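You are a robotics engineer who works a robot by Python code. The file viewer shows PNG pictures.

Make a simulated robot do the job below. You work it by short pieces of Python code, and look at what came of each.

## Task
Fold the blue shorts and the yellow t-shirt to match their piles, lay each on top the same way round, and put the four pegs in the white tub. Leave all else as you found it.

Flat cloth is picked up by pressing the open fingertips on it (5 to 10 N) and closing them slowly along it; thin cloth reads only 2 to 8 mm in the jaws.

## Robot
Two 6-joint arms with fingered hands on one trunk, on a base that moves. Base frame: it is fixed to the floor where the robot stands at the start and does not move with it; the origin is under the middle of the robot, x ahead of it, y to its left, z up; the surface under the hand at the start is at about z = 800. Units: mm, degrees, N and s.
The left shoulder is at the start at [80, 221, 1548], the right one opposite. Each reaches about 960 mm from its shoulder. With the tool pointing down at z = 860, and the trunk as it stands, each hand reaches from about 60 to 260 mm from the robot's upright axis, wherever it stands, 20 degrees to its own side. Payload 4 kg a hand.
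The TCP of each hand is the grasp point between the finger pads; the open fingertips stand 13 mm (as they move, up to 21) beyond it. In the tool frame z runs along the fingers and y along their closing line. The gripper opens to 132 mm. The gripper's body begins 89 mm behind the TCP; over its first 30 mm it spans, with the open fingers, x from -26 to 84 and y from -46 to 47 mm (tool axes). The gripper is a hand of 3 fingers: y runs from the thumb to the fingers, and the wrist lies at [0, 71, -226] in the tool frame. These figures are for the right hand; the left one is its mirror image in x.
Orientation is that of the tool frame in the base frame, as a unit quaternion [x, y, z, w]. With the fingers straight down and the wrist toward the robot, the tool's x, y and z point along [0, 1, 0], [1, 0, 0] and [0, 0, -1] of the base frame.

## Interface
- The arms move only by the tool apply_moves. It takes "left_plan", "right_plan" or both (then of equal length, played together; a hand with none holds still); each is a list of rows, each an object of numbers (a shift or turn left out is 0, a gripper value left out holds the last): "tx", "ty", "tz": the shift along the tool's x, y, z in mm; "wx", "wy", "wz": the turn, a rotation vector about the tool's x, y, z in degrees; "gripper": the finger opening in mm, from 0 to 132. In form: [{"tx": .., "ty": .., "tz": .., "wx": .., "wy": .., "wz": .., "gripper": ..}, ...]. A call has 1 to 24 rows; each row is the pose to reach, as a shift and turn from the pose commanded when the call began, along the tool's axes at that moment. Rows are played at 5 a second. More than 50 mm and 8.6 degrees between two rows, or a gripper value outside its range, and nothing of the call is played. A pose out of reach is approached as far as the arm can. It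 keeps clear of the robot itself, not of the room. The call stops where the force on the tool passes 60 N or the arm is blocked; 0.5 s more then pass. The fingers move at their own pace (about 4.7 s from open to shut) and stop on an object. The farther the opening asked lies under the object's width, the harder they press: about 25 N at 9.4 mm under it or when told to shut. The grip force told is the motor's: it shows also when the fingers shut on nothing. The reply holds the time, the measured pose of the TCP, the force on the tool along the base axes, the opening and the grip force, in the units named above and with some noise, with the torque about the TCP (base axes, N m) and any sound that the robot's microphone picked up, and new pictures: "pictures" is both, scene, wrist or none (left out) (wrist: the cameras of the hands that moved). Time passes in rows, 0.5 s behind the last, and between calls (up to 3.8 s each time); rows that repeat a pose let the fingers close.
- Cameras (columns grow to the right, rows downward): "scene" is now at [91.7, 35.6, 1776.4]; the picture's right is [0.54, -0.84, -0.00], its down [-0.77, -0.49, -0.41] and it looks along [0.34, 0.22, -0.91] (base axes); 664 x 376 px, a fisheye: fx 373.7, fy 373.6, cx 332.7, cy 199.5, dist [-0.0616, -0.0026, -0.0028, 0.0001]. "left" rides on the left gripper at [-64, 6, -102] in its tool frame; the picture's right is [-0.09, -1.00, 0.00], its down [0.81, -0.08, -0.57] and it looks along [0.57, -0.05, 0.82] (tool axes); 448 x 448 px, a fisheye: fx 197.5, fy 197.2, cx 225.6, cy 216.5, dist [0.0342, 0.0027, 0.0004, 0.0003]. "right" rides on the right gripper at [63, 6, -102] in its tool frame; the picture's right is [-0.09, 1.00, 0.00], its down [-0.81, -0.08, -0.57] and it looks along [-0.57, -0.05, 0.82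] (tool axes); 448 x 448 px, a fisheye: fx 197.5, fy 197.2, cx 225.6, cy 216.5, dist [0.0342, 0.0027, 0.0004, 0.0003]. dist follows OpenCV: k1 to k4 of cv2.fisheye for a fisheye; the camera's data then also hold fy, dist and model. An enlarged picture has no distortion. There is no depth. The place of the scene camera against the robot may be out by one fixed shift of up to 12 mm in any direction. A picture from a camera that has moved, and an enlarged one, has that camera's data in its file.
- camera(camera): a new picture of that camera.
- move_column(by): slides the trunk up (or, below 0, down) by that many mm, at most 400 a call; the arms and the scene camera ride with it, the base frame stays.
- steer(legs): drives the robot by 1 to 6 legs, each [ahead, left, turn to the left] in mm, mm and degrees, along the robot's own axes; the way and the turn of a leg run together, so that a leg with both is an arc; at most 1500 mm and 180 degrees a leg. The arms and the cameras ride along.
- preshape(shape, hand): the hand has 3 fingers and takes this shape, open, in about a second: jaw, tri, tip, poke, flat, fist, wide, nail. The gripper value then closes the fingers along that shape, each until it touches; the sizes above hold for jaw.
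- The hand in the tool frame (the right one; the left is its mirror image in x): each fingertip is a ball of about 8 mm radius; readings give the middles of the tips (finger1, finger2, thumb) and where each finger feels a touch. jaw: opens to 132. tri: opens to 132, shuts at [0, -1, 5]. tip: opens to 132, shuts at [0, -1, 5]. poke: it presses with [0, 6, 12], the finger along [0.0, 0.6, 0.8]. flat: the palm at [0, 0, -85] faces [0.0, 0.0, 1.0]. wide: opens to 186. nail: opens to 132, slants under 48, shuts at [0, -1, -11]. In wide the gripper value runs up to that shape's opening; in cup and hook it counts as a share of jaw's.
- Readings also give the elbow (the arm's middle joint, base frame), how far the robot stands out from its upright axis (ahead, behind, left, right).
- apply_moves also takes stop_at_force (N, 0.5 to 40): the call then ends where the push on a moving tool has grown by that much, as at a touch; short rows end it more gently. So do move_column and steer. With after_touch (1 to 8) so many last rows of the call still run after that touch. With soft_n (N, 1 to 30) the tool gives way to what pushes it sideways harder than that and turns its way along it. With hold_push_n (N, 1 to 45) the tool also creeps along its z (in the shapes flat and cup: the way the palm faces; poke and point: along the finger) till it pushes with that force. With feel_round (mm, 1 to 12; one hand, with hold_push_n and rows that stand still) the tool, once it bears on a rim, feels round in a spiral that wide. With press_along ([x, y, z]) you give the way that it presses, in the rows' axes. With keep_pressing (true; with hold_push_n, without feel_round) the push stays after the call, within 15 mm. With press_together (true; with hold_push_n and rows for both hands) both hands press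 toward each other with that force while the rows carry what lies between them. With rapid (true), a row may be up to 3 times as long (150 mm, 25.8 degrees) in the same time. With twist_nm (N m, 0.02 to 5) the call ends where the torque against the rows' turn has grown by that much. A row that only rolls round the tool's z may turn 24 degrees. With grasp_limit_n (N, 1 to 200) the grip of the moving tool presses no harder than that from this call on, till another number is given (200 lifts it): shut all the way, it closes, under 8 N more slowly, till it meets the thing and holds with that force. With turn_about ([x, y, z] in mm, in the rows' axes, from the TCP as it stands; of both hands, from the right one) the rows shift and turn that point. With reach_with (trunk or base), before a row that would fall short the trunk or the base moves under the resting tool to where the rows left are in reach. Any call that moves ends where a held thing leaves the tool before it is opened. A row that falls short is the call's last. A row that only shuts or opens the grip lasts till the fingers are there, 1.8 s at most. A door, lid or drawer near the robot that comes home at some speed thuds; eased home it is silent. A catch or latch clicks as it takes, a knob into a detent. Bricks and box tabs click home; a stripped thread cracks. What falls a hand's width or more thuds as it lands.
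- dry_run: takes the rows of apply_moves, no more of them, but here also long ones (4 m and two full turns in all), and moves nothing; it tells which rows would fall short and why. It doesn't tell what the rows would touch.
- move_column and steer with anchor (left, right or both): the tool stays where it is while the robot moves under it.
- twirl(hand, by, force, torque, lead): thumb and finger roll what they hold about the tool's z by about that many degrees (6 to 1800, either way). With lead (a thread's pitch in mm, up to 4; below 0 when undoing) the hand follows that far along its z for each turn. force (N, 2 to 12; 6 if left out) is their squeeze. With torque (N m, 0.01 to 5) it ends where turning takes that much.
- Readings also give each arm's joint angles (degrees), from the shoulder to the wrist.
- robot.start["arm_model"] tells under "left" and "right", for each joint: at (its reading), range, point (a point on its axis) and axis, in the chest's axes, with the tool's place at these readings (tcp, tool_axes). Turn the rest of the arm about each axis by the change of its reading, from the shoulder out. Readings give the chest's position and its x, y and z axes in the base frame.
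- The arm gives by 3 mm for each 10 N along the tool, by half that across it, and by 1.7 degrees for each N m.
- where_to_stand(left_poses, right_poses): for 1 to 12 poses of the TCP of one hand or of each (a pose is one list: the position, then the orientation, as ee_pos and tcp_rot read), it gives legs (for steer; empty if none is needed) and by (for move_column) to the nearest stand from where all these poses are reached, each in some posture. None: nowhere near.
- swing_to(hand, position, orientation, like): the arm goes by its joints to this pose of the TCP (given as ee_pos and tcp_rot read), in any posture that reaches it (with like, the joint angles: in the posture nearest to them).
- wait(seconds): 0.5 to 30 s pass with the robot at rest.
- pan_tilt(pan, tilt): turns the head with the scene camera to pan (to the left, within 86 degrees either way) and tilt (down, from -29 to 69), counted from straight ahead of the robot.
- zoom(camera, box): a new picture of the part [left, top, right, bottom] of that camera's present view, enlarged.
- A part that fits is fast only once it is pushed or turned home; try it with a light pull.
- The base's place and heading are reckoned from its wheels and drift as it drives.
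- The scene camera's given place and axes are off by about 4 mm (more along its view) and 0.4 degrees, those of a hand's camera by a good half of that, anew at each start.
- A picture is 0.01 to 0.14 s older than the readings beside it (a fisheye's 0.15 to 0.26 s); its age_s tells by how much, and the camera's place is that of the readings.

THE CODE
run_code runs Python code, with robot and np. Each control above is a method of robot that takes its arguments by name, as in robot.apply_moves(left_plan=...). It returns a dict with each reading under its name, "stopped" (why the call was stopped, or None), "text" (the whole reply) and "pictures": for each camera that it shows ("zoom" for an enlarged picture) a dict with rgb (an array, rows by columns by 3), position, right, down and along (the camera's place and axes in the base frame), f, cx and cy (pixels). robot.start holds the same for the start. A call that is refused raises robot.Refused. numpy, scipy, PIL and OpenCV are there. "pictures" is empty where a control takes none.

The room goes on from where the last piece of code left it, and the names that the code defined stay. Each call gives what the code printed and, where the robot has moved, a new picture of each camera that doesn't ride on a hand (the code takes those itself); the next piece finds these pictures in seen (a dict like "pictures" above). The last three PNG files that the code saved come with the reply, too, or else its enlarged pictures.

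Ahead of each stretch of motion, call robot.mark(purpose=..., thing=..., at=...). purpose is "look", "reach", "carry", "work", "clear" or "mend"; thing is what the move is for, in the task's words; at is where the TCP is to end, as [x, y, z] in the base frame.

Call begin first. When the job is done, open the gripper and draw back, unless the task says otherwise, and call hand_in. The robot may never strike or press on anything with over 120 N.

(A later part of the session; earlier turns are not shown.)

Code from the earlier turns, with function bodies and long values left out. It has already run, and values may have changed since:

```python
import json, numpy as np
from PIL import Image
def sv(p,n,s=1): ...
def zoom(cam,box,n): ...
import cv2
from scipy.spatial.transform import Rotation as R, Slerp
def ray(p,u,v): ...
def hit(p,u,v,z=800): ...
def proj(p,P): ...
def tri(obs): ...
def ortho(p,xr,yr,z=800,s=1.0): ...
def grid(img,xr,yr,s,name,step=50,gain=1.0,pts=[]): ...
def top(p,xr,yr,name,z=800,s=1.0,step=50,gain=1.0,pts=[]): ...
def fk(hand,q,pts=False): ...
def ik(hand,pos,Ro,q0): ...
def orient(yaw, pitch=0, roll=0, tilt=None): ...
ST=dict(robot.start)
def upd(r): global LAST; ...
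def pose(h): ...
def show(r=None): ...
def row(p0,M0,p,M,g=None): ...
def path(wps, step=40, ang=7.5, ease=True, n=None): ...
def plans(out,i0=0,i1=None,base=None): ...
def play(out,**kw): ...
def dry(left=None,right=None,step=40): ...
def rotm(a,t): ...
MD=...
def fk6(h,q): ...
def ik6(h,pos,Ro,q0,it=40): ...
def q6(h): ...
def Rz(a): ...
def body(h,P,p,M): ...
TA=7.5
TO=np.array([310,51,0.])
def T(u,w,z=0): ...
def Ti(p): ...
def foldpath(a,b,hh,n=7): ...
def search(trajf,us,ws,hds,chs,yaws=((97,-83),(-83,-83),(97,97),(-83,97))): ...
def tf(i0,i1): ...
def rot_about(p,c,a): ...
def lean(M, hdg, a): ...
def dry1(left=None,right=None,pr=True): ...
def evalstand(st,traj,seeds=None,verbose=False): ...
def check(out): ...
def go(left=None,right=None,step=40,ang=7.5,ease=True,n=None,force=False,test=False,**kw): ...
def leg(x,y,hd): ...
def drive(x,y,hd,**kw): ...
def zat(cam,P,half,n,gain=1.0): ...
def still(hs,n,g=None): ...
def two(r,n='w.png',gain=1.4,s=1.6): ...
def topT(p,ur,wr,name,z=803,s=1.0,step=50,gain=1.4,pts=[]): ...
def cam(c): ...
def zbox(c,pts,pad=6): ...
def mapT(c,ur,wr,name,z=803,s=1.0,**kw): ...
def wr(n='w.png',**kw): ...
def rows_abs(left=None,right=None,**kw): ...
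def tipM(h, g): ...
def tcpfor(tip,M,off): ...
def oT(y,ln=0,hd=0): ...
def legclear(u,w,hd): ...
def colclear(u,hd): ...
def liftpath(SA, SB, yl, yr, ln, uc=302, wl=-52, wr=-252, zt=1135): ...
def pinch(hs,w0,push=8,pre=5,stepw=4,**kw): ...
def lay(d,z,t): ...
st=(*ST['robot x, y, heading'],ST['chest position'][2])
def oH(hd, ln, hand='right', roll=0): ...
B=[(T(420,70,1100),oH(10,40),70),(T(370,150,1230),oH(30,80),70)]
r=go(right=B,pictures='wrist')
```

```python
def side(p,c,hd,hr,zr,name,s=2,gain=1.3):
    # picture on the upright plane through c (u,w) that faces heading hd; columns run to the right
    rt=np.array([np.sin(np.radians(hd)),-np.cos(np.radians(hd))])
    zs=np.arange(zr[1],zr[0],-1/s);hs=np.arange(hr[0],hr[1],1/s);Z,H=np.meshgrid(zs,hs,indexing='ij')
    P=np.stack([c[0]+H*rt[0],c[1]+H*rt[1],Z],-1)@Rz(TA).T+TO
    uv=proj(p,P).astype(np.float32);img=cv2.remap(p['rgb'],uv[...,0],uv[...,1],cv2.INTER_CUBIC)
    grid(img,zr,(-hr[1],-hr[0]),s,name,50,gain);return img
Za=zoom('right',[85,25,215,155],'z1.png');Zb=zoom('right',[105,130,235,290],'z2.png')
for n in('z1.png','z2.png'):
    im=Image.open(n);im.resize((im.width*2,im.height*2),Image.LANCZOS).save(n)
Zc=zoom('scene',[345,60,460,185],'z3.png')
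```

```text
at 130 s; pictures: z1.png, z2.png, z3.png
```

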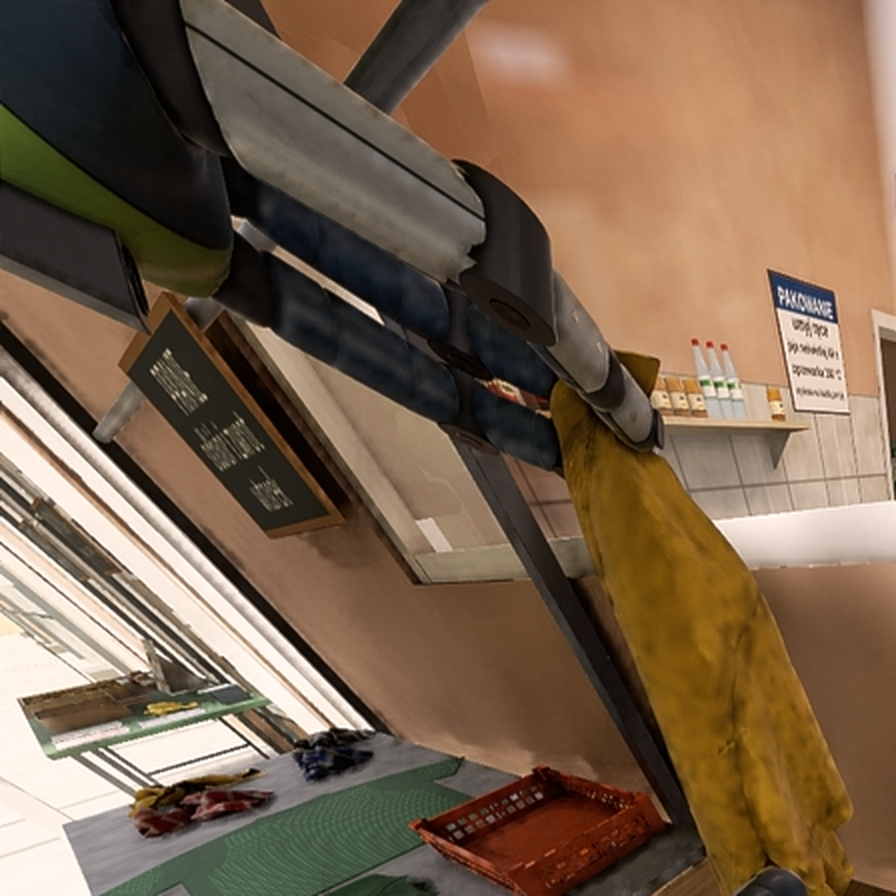

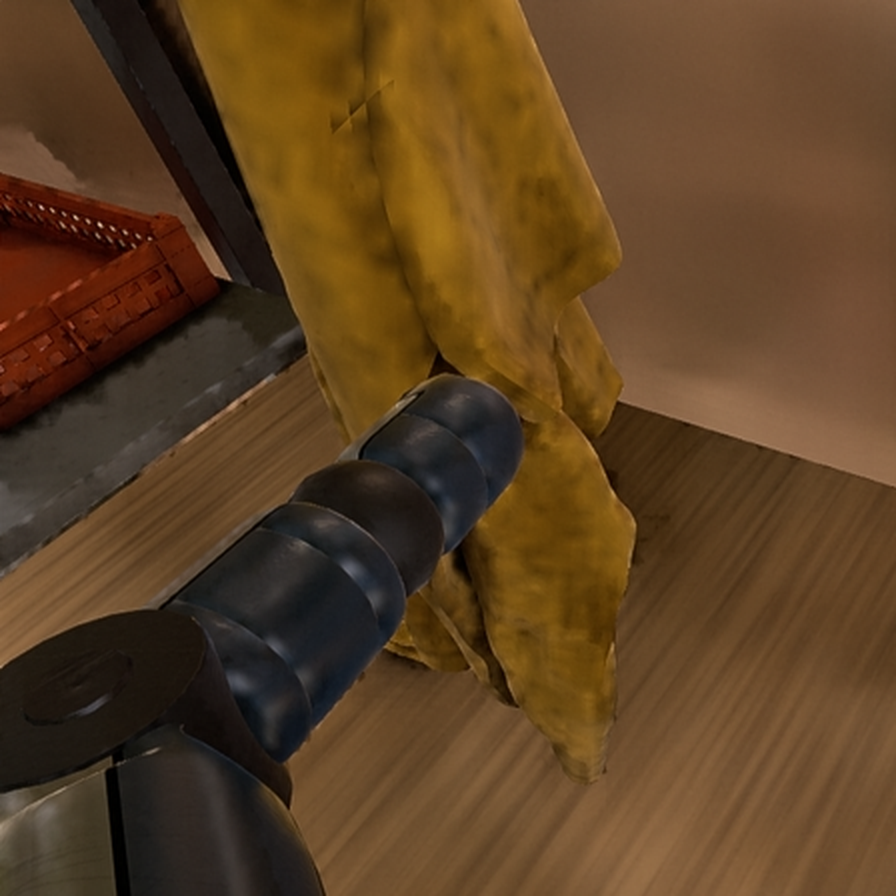

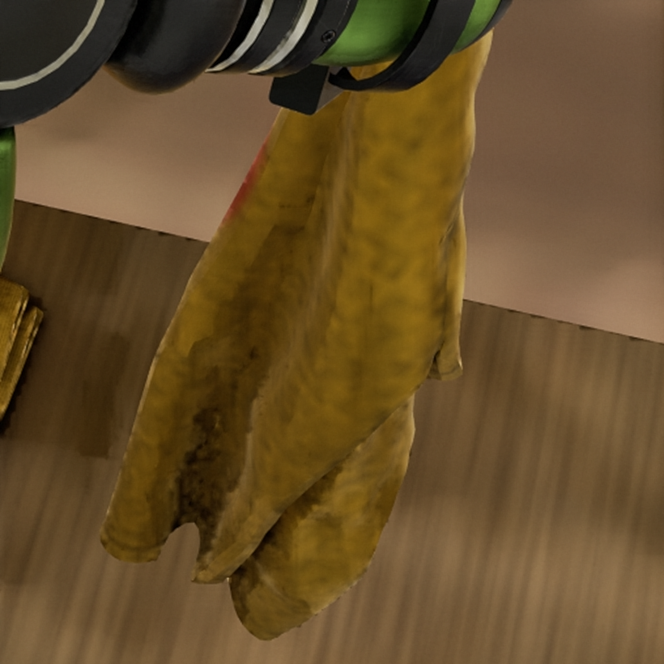

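```python
Rr=cam('right');print(Ti(Rr['position']),Rr['position'][2])
side(Rr,(470,330),50,(-160,160),(820,1380),'t.png',s=1.8)
side(Zc,(470,330),0,(-160,160),(820,1380),'t2.png',s=1.8)
for nm,a,b in(('sleeve tip',(620/2,268/2),(461,372)),('low',(595/2,782/2),(265,640))):
    X,e=tri([(Zb,*a),(Zc,*b)]);print(nm,Ti(X)[:2].round(),X[2].round(),e)
p,M=pose('left');Z1=zat('left',p+[0,0,-150],60,'z1.png',1.5)
```

```text
[294.9570457   99.85465033   0.        ] 1310.1
sleeve tip [459. 266.] 1158.0 [20.4, 20.4]
low [432. 314.] 890.0 [2.0, 2.0]
at 130 s; pictures: t.png, t2.png, z1.png
```

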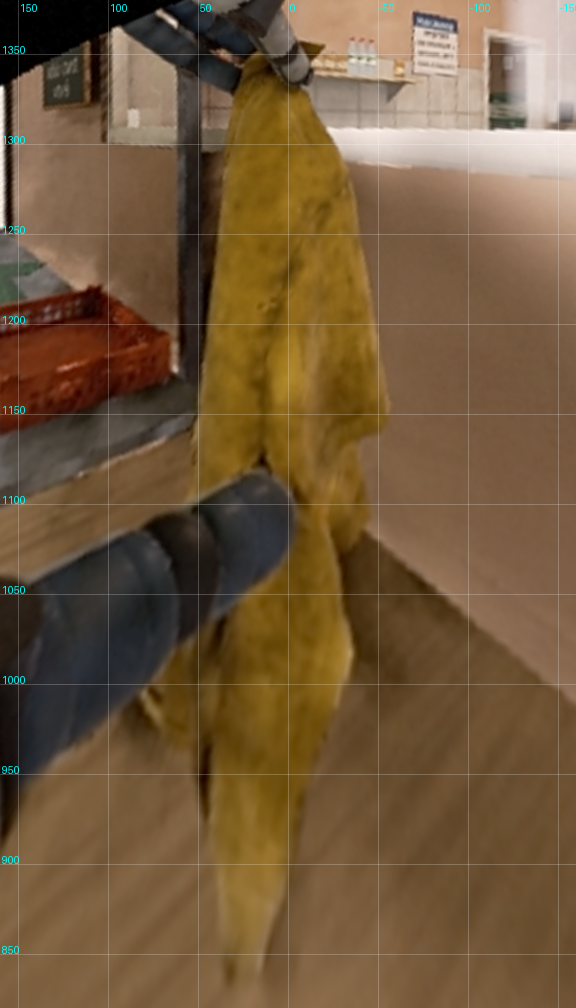

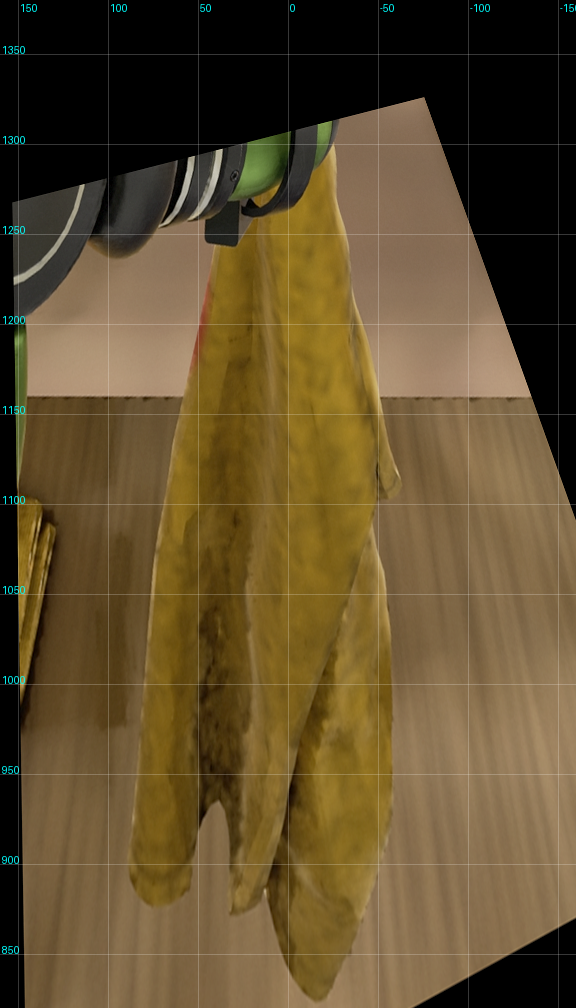

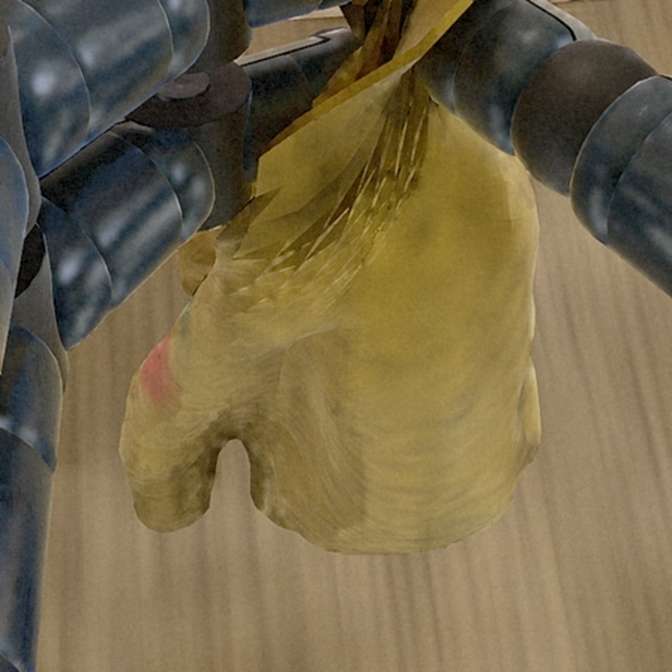

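```python
for nm,a,b in(('corner1',(512/2,706/2),(205,583)),('left lobe',(440/2,668/2),(140,560)),('corner2',(590/2,782/2),(265,640))):
    X,e=tri([(Zb,*a),(Zc,*b)]);print(nm,Ti(X)[:2].round(),X[2].round(),e)
Z2=zat('right',T(430,335,950),38,'z2.png',1.5)
Z3=zat('scene',T(430,335,950),32,'z3.png',1.5)
```

```text
corner1 [434. 354.] 932.0 [2.8, 2.8]
left lobe [429. 390.] 947.0 [2.8, 2.8]
corner2 [430. 314.] 894.0 [2.1, 2.1]
at 130 s; pictures: z2.png, z3.png
```

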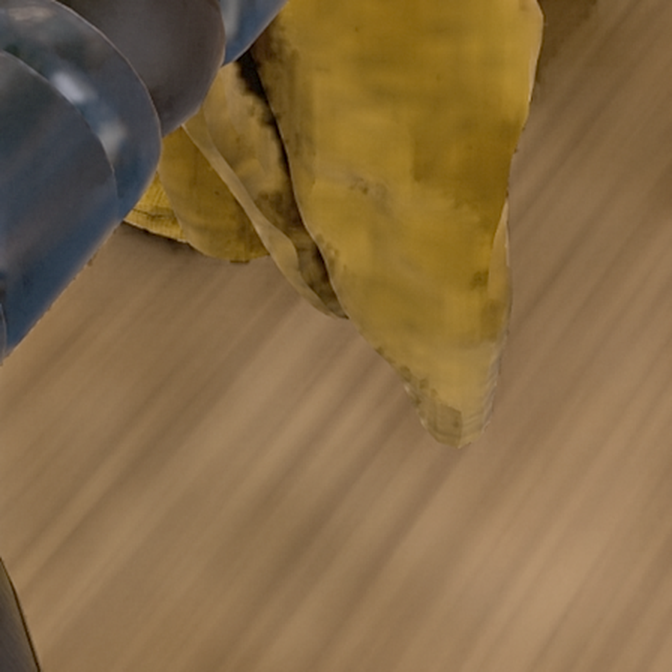

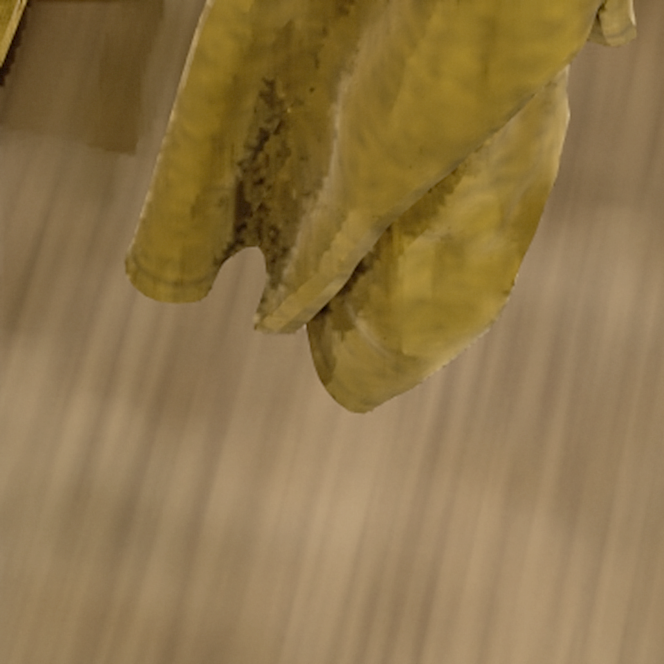

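```python
B=[(T(330,220,1110),oH(20,72),44),(T(330,345,985),oH(5,68),44)]
robot.mark(purpose='reach',thing='yellow t-shirt',at=list(B[-1][0]))
print(evalstand(st,{'right':B,'left':[pose('left')]*2}))
r=go(right=B,pictures='wrist');show();two(r,s=2,gain=1.3)
Z2=zat('right',T(434,350,970),70,'z2.png',1.5)
```

```text
(0.2, 165, 30, 16)
Traceback (most recent call last):
  File "code70", line 5, in <module>
    r=go(right=B,pictures='wrist');show();two(r,s=2,gain=1.3)
  File "code19", line 16, in go
    if not ok and not force: raise Exception('not played: '+t)
                             ^^^^^^^^^^^^^^^^^^^^^^^^^^^^^^^^^
Exception: not played: right hand would fall short: row 4, 5, 6, 7, 8, 9, 10 (row 4: the arm would meet the robot's body; short by 36.0 mm and 3.0 degrees; another posture of the arm reaches the last pose; with reach_with the robot looks for a place from which the rows are in reach)
at 130 s; pictures: scene
```

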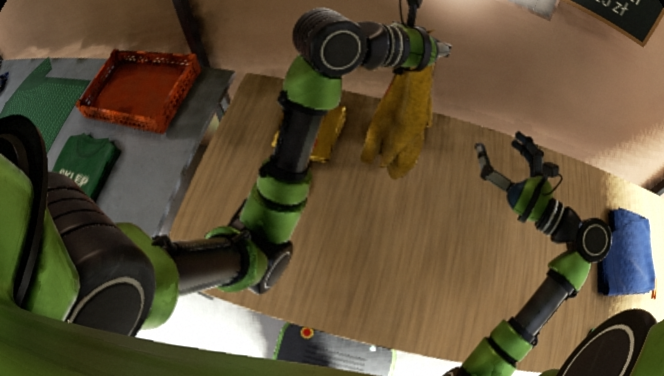

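```python
def evalstand(st,traj,seeds=None,verbose=False):
    Q=Rz(-st[2]);o=np.array([st[0],st[1],st[3]])+Rz(st[2])@np.array([4,0,0]);worst=0;clr=1e9;tor=1e9;marg=1e9
    q={h:(seeds[h] if seeds else q6(h)) for h in traj}
    for i in range(len(next(iter(traj.values())))):
        B={}
        for h in traj:
            p,M=traj[h][i][:2];q[h],e,P,pp,MM=ik6(h,Q@(np.array(p)-o),Q@M,q[h]);worst=max(worst,e);B[h]=body(h,P,pp,MM)
            marg=min(marg,(q[h]-MD[h]['lo']).min(),(MD[h]['hi']-q[h]).min(),q[h][2]-12)
            b=B[h][3:];d=np.maximum(np.abs(b[:,:3]-[-50,0,0])-[130,110,230],0);tor=min(tor,(np.linalg.norm(d,axis=1)-b[:,3]).min()+20)
            d=np.maximum(np.abs(P[2][:2]-[-175,0])-[112,112],0);tor=min(tor,np.linalg.norm(d)-75)
            if verbose:print(i,h,q[h].round(),round(e,1),'elbow',P[2].round())
        if len(B)==2:
            a,b=B['left'],B['right'];clr=min(clr,(np.linalg.norm(a[:,None,:3]-b[None,:,:3],axis=2)-a[:,None,3]-b[None,:,3]).min())
        if worst>5 and not verbose:break
    return round(float(worst),1),round(clr),round(tor),round(marg)
def here(): return (*ST['robot x, y, heading'],ST['chest position'][2])
print(evalstand(here(),{'right':B},verbose=True))
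for B in([(T(390,190,1090),oH(18,62),44),(T(365,270,1010),oH(10,55),44),(T(350,345,1000),oH(8,55),44)],[(T(390,190,1090),oH(22,65),44),(T(365,270,1000),oH(18,62),44),(T(350,335,990),oH(15,62),44)]):
    print(evalstand(here(),{'right':B},verbose=True));go(right=B,test=True)
```

```text
0 right [ 11. -28. 123.  74. -73.  22.] 0.0 elbow [ -63. -195. -350.]
1 right [-38. -22. 100.  55. -10.  47.] 0.2 elbow [  -6. -285. -362.]
(0.2, 1000000000, 8, 22)
0 right [ 12. -16. 117.  65. -79.  36.] 0.0 elbow [  10. -207. -371.]
1 right [-11. -20. 111.  54. -50.  50.] 0.0 elbow [ -17. -240. -365.]
2 right [-30. -18. 108.  39. -34.  70.] 0.0 elbow [   5. -262. -368.]
(0.0, 1000000000, 45, 28)
10 rows every row is in reach
0 right [ 15. -15. 115.  69. -83.  30.] 0.0 elbow [  17. -206. -372.]
1 right [ -5. -20. 105.  68. -56.  28.] 0.0 elbow [ -16. -230. -366.]
2 right [-23. -20. 104.  62. -37.  38.] 0.0 elbow [  -9. -257. -366.]
(0.0, 1000000000, 48, 30)
10 rows every row is in reach
at 130 s; pictures: scene
```

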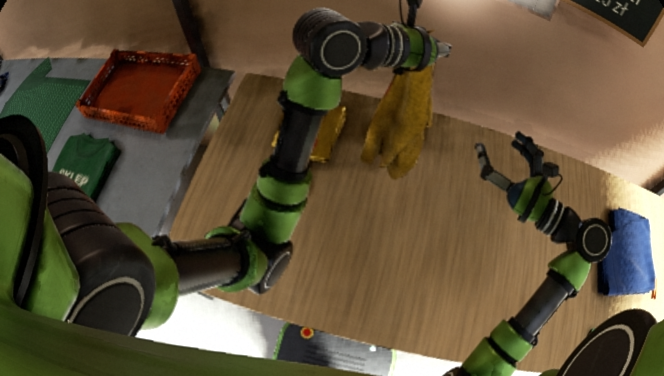

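```python
B=[(T(390,190,1090),oH(22,65),44),(T(360,270,1000),oH(18,62),44),(T(350,338,985),oH(12,64),44)]
r=go(right=B,pictures='wrist');show();two(r,s=2,gain=1.3)
Z2=zat('right',T(434,350,975),70,'z2.png',1.5)
Z3=zat('scene',T(430,335,960),36,'z3.png',1.5)
```

```text
left [ 733.2  440.  1338.3] yaw 85 z [ 0.86 -0.11 -0.5 ] F [0.3, 0.5, -0.1] w 9.9 g 24.5 q [-18, 16, 0, 130, 38, -82, 92]
right [612.6 431.2 984.7] yaw -70 z [ 0.85  0.3  -0.44] F [2.3, 0.3, 0.2] w 44.2 g 0.1 q [-26, -20, 0, 102, 64, -29, 36]
t 133.7 base [137.4, 366.9, 8.3] chest 1535.5 stopped: None
   right joints allow a turn about the tool's z of [20.0, -290.0]
at 134 s; pictures: scene, w.png, z2.png, z3.png
```

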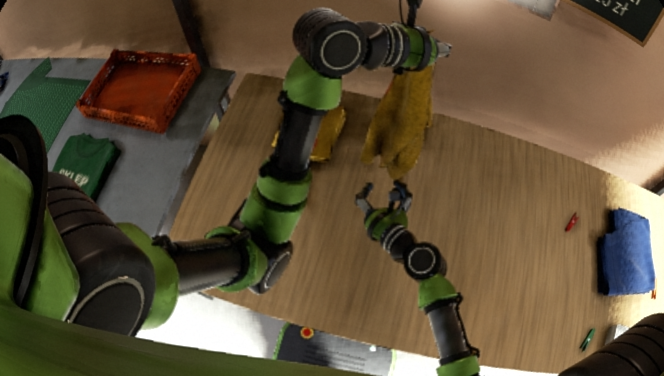

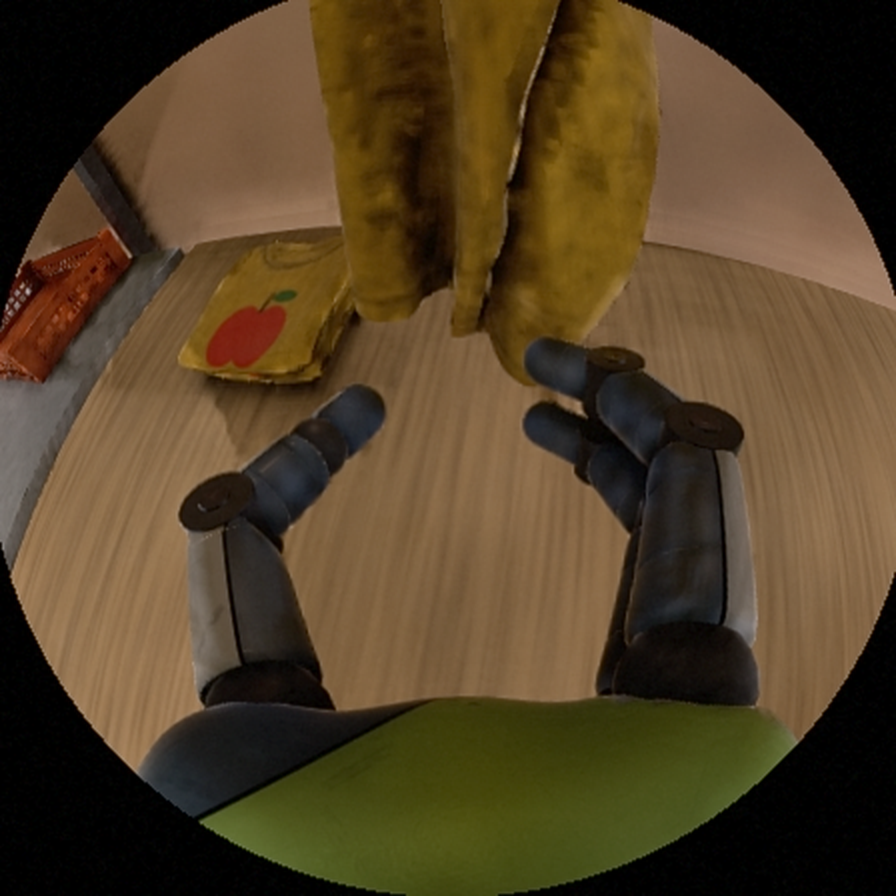

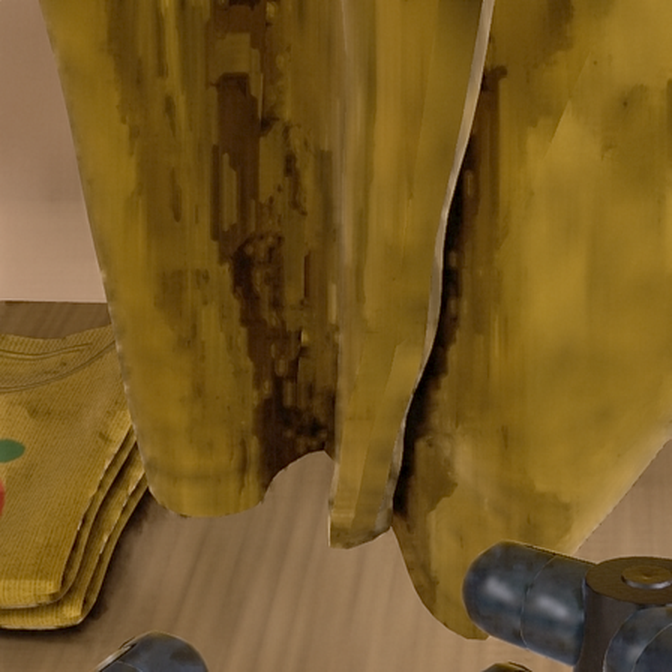

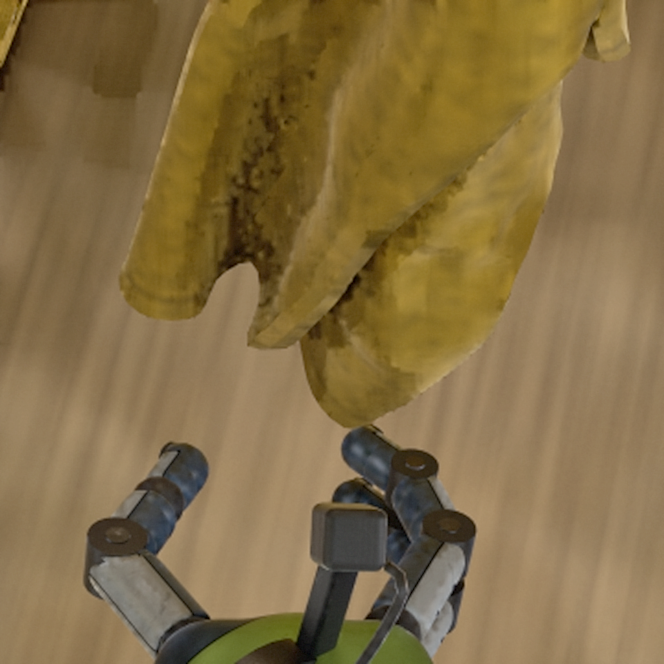

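```python
Zr=Z2;Zs=Z3
for nm,a,b in(('fin L',(331/1.5,546/1.5),(249,346)),('fin R',(390/1.5,533/1.5),(298,342)),('lobe2 tip',(478/1.5,638/1.5),(355,427)),('notch',(325/1.5,451/1.5),(246,262))):
    X,e=tri([(Zr,*a),(Zs,*b)]);print(nm,Ti(X)[:2].round(),X[2].round(),e)
X,e=tri([(Zr,388/1.5,533/1.5),(Zb,514/2,706/2)]);print('fin by two hand views',Ti(X)[:2].round(),X[2].round(),e)
X,e=tri([(Zr,478/1.5,638/1.5),(Zb,590/2,782/2)]);print('lobe2 by two hand views',Ti(X)[:2].round(),X[2].round(),e)
p,M=pose('right')
X,e=tri([(Zr,497/1.5,575/1.5),(Zs,362,447)]);print('finger tip seen',Ti(X)[:2].round(),X[2].round(),e,'told',Ti(p+M@np.array(ST['right_fingertips'][0])).round(),(p+M@np.array(ST['right_fingertips'][0]))[2].round())
```

```text
fin L [452. 361.] 904.0 [1.2, 1.2]
fin R [458. 342.] 906.0 [1.6, 1.6]
lobe2 tip [448. 310.] 865.0 [2.7, 2.7]
notch [483. 369.] 916.0 [2.8, 2.8]
fin by two hand views [423. 338.] 947.0 [3.3, 3.3]
lobe2 by two hand views [425. 309.] 900.0 [1.4, 1.4]
finger tip seen [377. 312.] 984.0 [2.0, 2.0] told [366. 310.   0.] 993.0
at 134 s; pictures: none, as the robot has not moved
```

```python
Mh=oH(5,68)
r=go(right=[(T(395,345,972),Mh,30)],step=20,pictures='wrist');show();two(r,s=2,gain=1.3)
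Zr2=zat('right',T(428,346,960),70,'z2.png',1.5)
```

```text
left [ 733.   440.  1338.4] yaw 85 z [ 0.86 -0.11 -0.5 ] F [0.5, 0.6, 0.1] w 9.9 g 25.3 q [-18, 16, 0, 130, 38, -82, 92]
right [656.3 444.7 971.4] yaw -77 z [ 0.9   0.2  -0.38] F [1.7, -0.3, -0.4] w 30.7 g 0.1 q [-30, -13, 0, 92, 71, -17, 29]
t 135.1 base [137.4, 366.9, 8.3] chest 1535.5 stopped: None
   right joints allow a turn about the tool's z of [0.0, -300.0]
at 135 s; pictures: scene, w.png, z2.png
```

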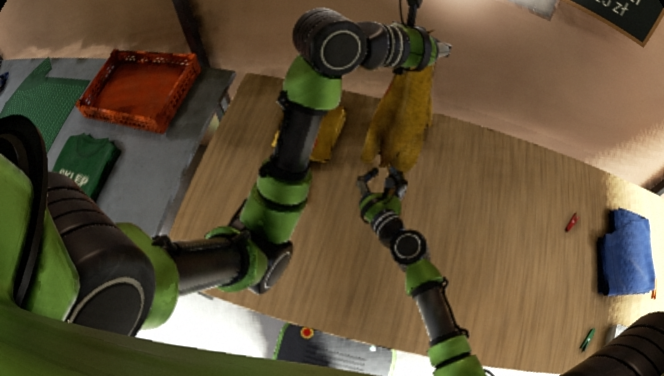

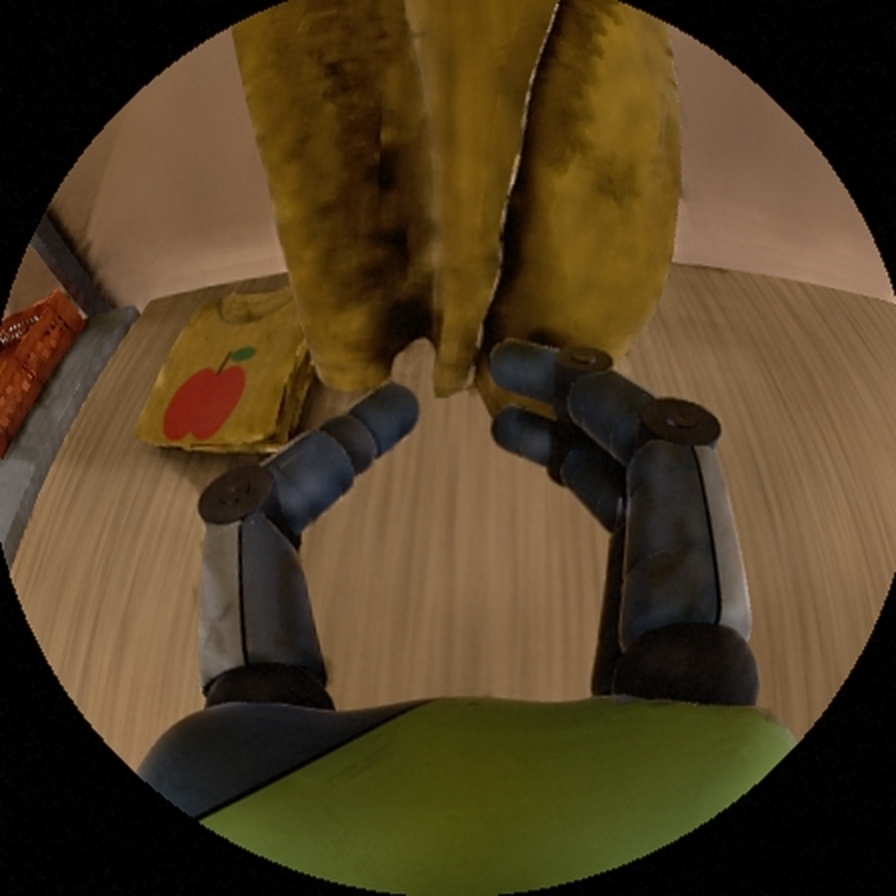

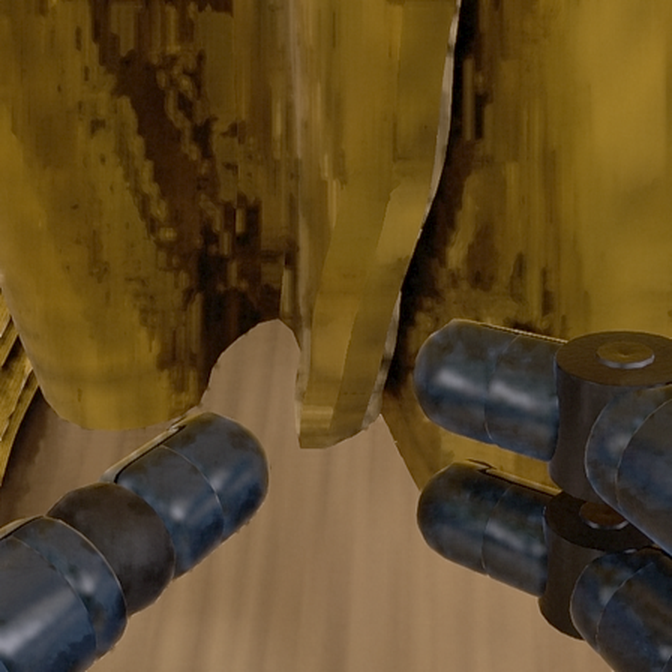

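```python
for nm,a,b in(('fin L',(331/1.5,546/1.5),(300/1.5,447/1.5)),('fin R',(390/1.5,530/1.5),(381/1.5,414/1.5)),('notch',(322/1.5,451/1.5),(275/1.5,320/1.5)),('left lobe',(195/1.5,517/1.5),(120/1.5,430/1.5))):
    X,e=tri([(Zr,*a),(Zr2,*b)]);print(nm,Ti(X)[:2].round(),X[2].round(),e)
X,e=tri([(Zr,390/1.5,530/1.5),(Zr2,381/1.5,414/1.5),(Zb,514/2,706/2)]);print(Ti(X)[:2].round(),X[2].round(),e)
X,e=tri([(Zr,331/1.5,546/1.5),(Zr2,300/1.5,447/1.5),(Zb,505/2,704/2)]);print(Ti(X)[:2].round(),X[2].round(),e)
```

```text
fin L [457. 362.] 899.0 [0.7, 0.7]
fin R [468. 342.] 898.0 [0.3, 0.3]
notch [503. 373.] 900.0 [0.3, 0.3]
left lobe [445. 401.] 922.0 [0.1, 0.1]
[424. 338.] 949.0 [3.9, 1.6, 2.4]
[430. 355.] 932.0 [2.2, 1.4, 0.9]
at 135 s; pictures: none, as the robot has not moved
```

```python
ZL=mapT('left',(340,560),(250,450),'t.png',z=940,s=4,gain=1.5,pts=[Ti(pose('right')[0])]);print(Ti(ZL['position']),ZL['position'][2])
```

```text
[418.35161839 356.0401289    0.        ] 1444.3
at 135 s; pictures: t.png
```

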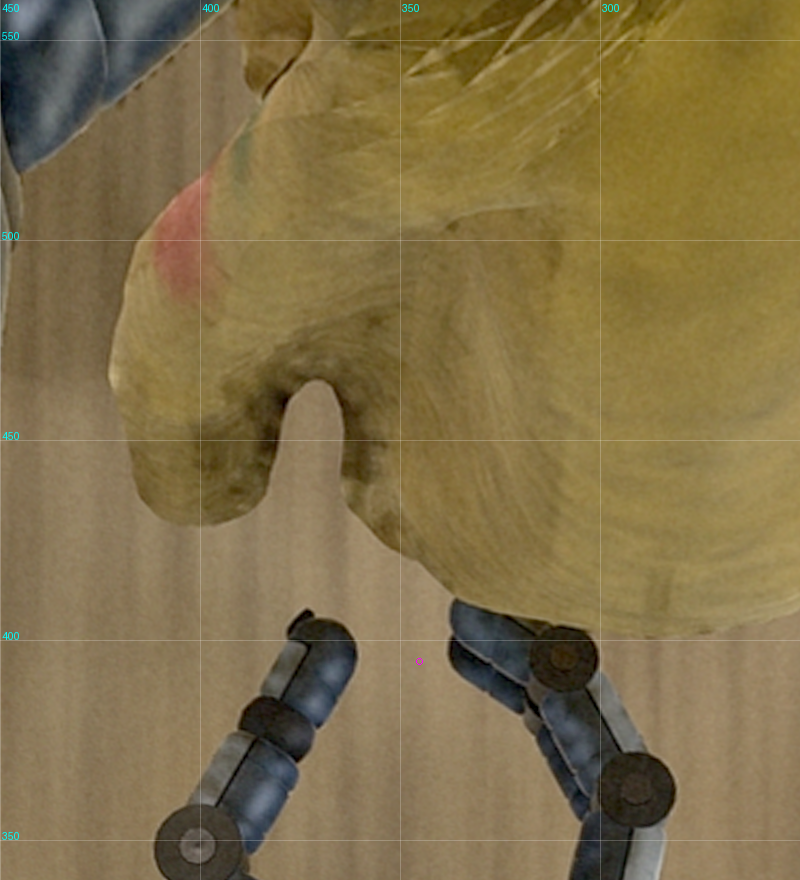

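```python
r=go(right=[(T(431,350,955),Mh,30)],step=12,pictures='wrist');show();two(r,s=2,gain=1.3)
Zr3=zat('right',T(431,350,955),60,'z2.png',1.5)
ZL=mapT('left',(340,560),(250,450),'t.png',z=950,s=4,gain=1.5,pts=[Ti(pose('right')[0])])
```

```text
left [ 733.2  440.1 1338.3] yaw 85 z [ 0.86 -0.11 -0.5 ] F [0.3, 0.7, -0.4] w 9.9 g 25.1 q [-18, 16, 0, 130, 38, -82, 92]
right [691.4 454.2 955.6] yaw -77 z [ 0.91  0.2  -0.37] F [1.6, -0.3, 0.6] w 31.0 g 0.0 q [-27, -8, 0, 84, 78, -19, 21]
t 136.5 base [137.4, 366.9, 8.3] chest 1535.5 stopped: None
   right joints allow a turn about the tool's z of [0.0, -300.0]
at 137 s; pictures: scene, w.png, z2.png, t.png
```

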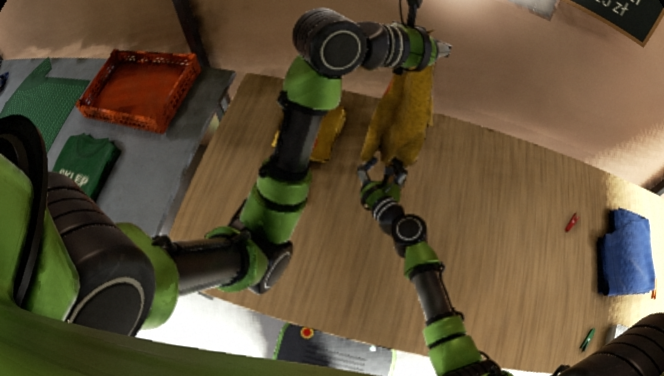

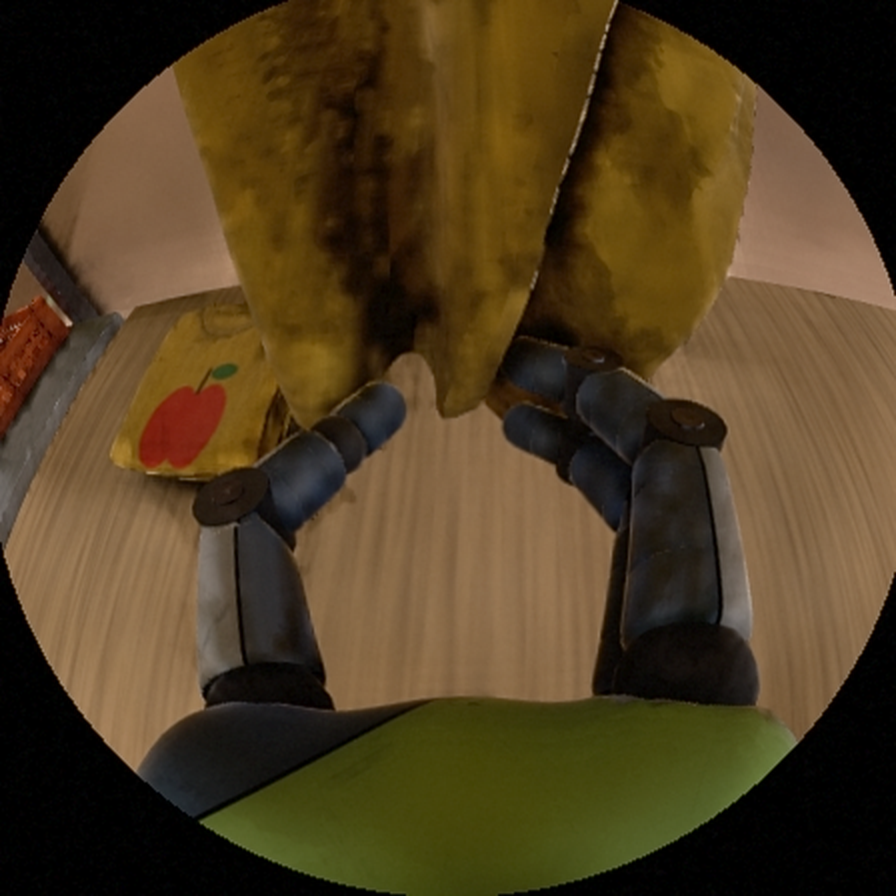

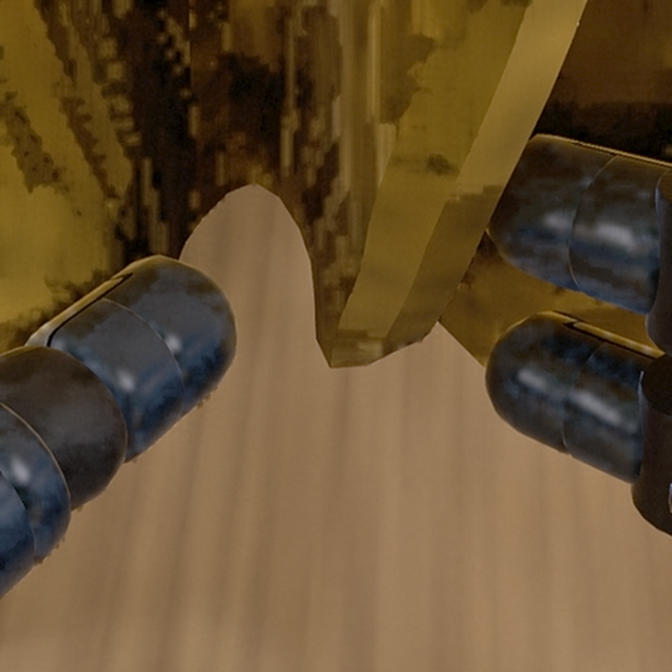

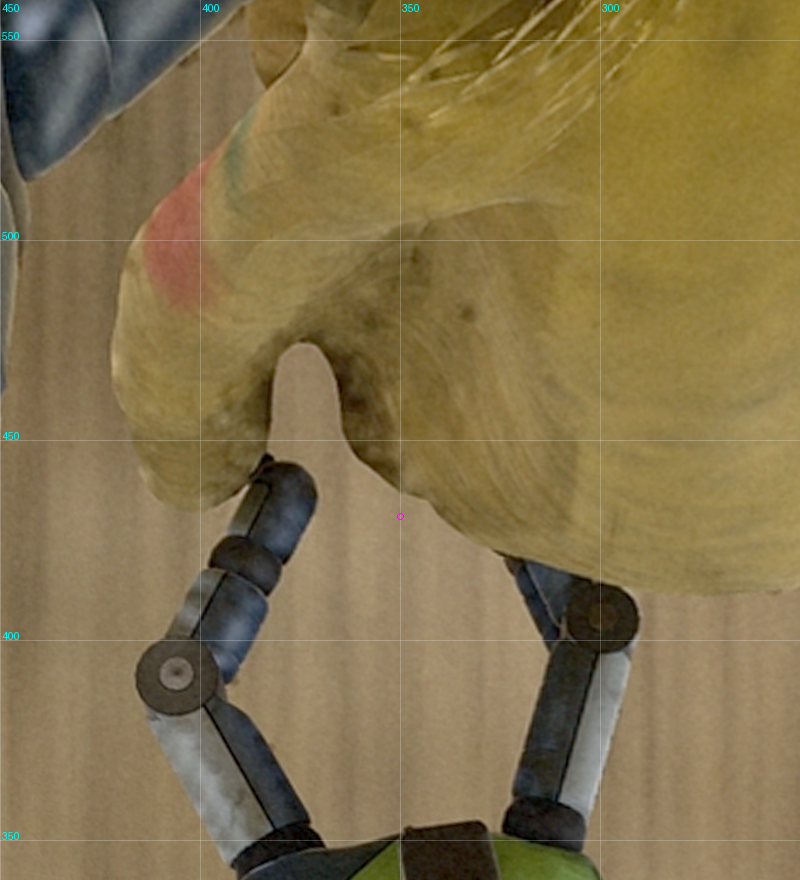

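```python
robot.mark(purpose='work',thing='yellow t-shirt',at=list(T(442,348,953)))
B=[(T(435,349,954),Mh,30),(T(440,348,953),Mh,30),(T(442,348,953),Mh,24)]+[(T(442,348,953),Mh,0)]*4
r=rows_abs(right=B,pictures='wrist');show();two(r,s=2,gain=1.3)
Zr3=zat('right',T(442,350,955),60,'z2.png',1.5)
```

```text
left [ 733.2  440.1 1338.3] yaw 85 z [ 0.86 -0.11 -0.5 ] F [0.4, 0.7, -0.3] w 9.9 g 25.1 q [-18, 16, 0, 130, 38, -82, 92]
right [703.1 454.  952.6] yaw -78 z [ 0.91  0.2  -0.37] F [1.6, 0.4, -0.9] w 7.6 g 25.0 q [-26, -6, 0, 82, 80, -20, 19]
t 139.1 base [137.4, 366.9, 8.3] chest 1535.5 stopped: None
   left_mean force [0.38, 0.63, -0.24]
   right_mean force [1.78, 0.32, -1.05]
   right joints allow a turn about the tool's z of [0.0, -300.0]
at 139 s; pictures: scene, w.png, z2.png
```

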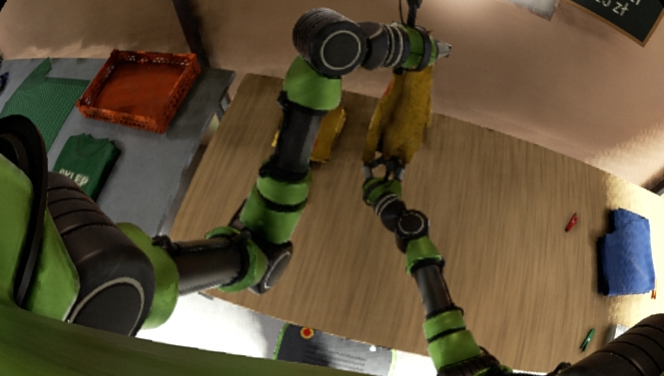

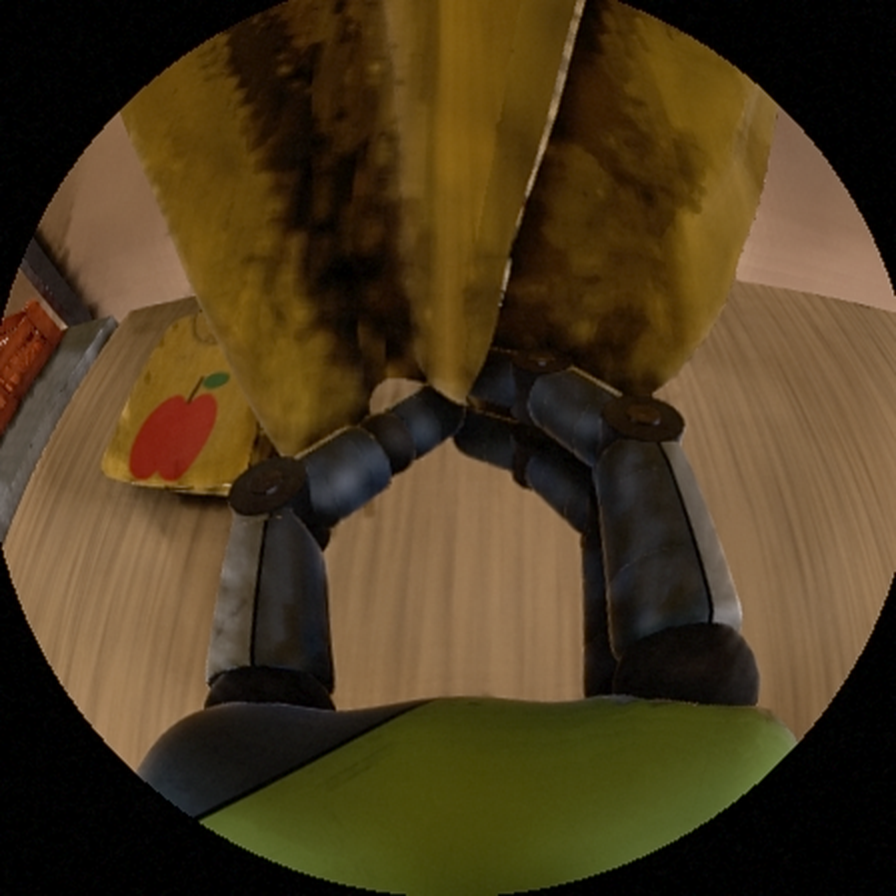

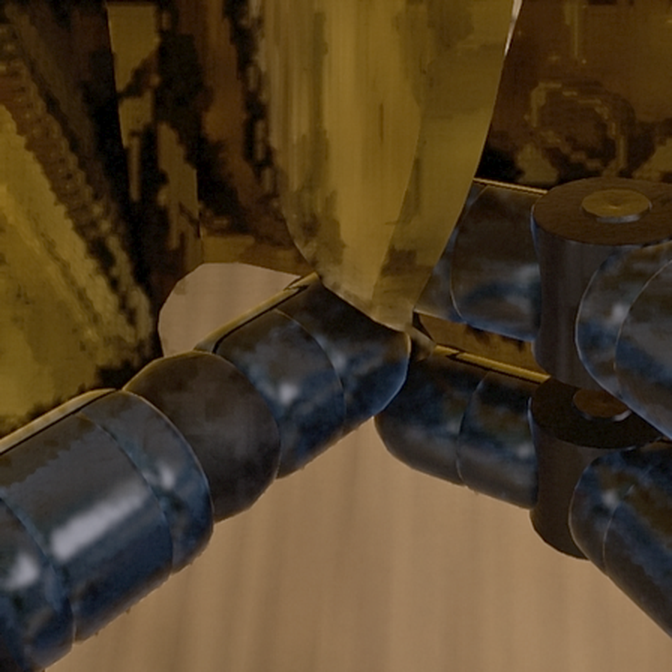

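```python
r=upd(robot.wait(seconds=0.5));show()
def spread(phi,m,half=187):
    d=np.array([0,np.sin(np.radians(phi)),np.cos(np.radians(phi))])*half;m=np.array(m,float)
    return T(*(m+d)),T(*(m-d))
l1,r1=spread(12,(445,335,1150));l2,r2=spread(38,(440,325,1175))
A=[(l1,oH(-12,60,'left')),(l2,oH(-10,60,'left',-10))];B=[(r1,oH(8,66,'right',-8)),(r2,oH(12,62,'right',-28))]
print(evalstand(here(),{'left':A,'right':B},verbose=True))
robot.mark(purpose='work',thing='yellow t-shirt',at=list(r2))
r=go(left=A,right=B,step=22,pictures='wrist');show();two(r)
Z3=zat('scene',T(440,320,1120),100,'z3.png',1.3)
```

```text
left [ 733.2  440.1 1338.3] yaw 85 z [ 0.86 -0.11 -0.5 ] F [0.3, 0.6, -0.3] w 9.9 g 24.9 q [-18, 16, 0, 130, 38, -82, 92]
right [703.1 454.  952.6] yaw -78 z [ 0.91  0.2  -0.37] F [1.7, 0.4, -1.1] w 6.9 g 25.4 q [-26, -6, 0, 82, 80, -20, 19]
t 139.7 base [137.4, 366.9, 8.3] chest 1535.5 stopped: None
   left_mean force [0.39, 0.62, -0.23]
   right_mean force [1.77, 0.34, -1.0]
0 left [-14.  12. 135.  39. -88.  89.] 0.0 elbow [ 187.  193. -358.]
0 right [-15.  -9.  89.  64. -38.  26.] 0.0 elbow [  58. -226. -376.]
1 left [ -3.   6. 138.  47. -82.  91.] 0.1 elbow [ 154.  216. -368.]
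1 right [  2.  -9. 106.  45. -72.  24.] 0.0 elbow [  52. -221. -376.]
(0.1, 223, 66, 7)
left [ 688.9  545.2 1322.1] yaw 92 z [ 0.86 -0.04 -0.5 ] F [0.2, 0.2, 0.2] w 9.9 g 24.9 q [-3, 6, 0, 139, 47, -83, 91]
right [ 719.2  316.  1026.9] yaw -57 z [ 0.83  0.29 -0.48] F [2.4, 0.8, 0.2] w 6.9 g 24.9 q [2, -9, 0, 106, 45, -72, 25]
t 142.5 base [137.4, 366.9, 8.3] chest 1535.5 stopped: None
   left joints allow a turn about the tool's z of [40.0, -70.0]
   right joints allow a turn about the tool's z of [110.0, -230.0]
at 143 s; pictures: scene, w.png, z3.png
```

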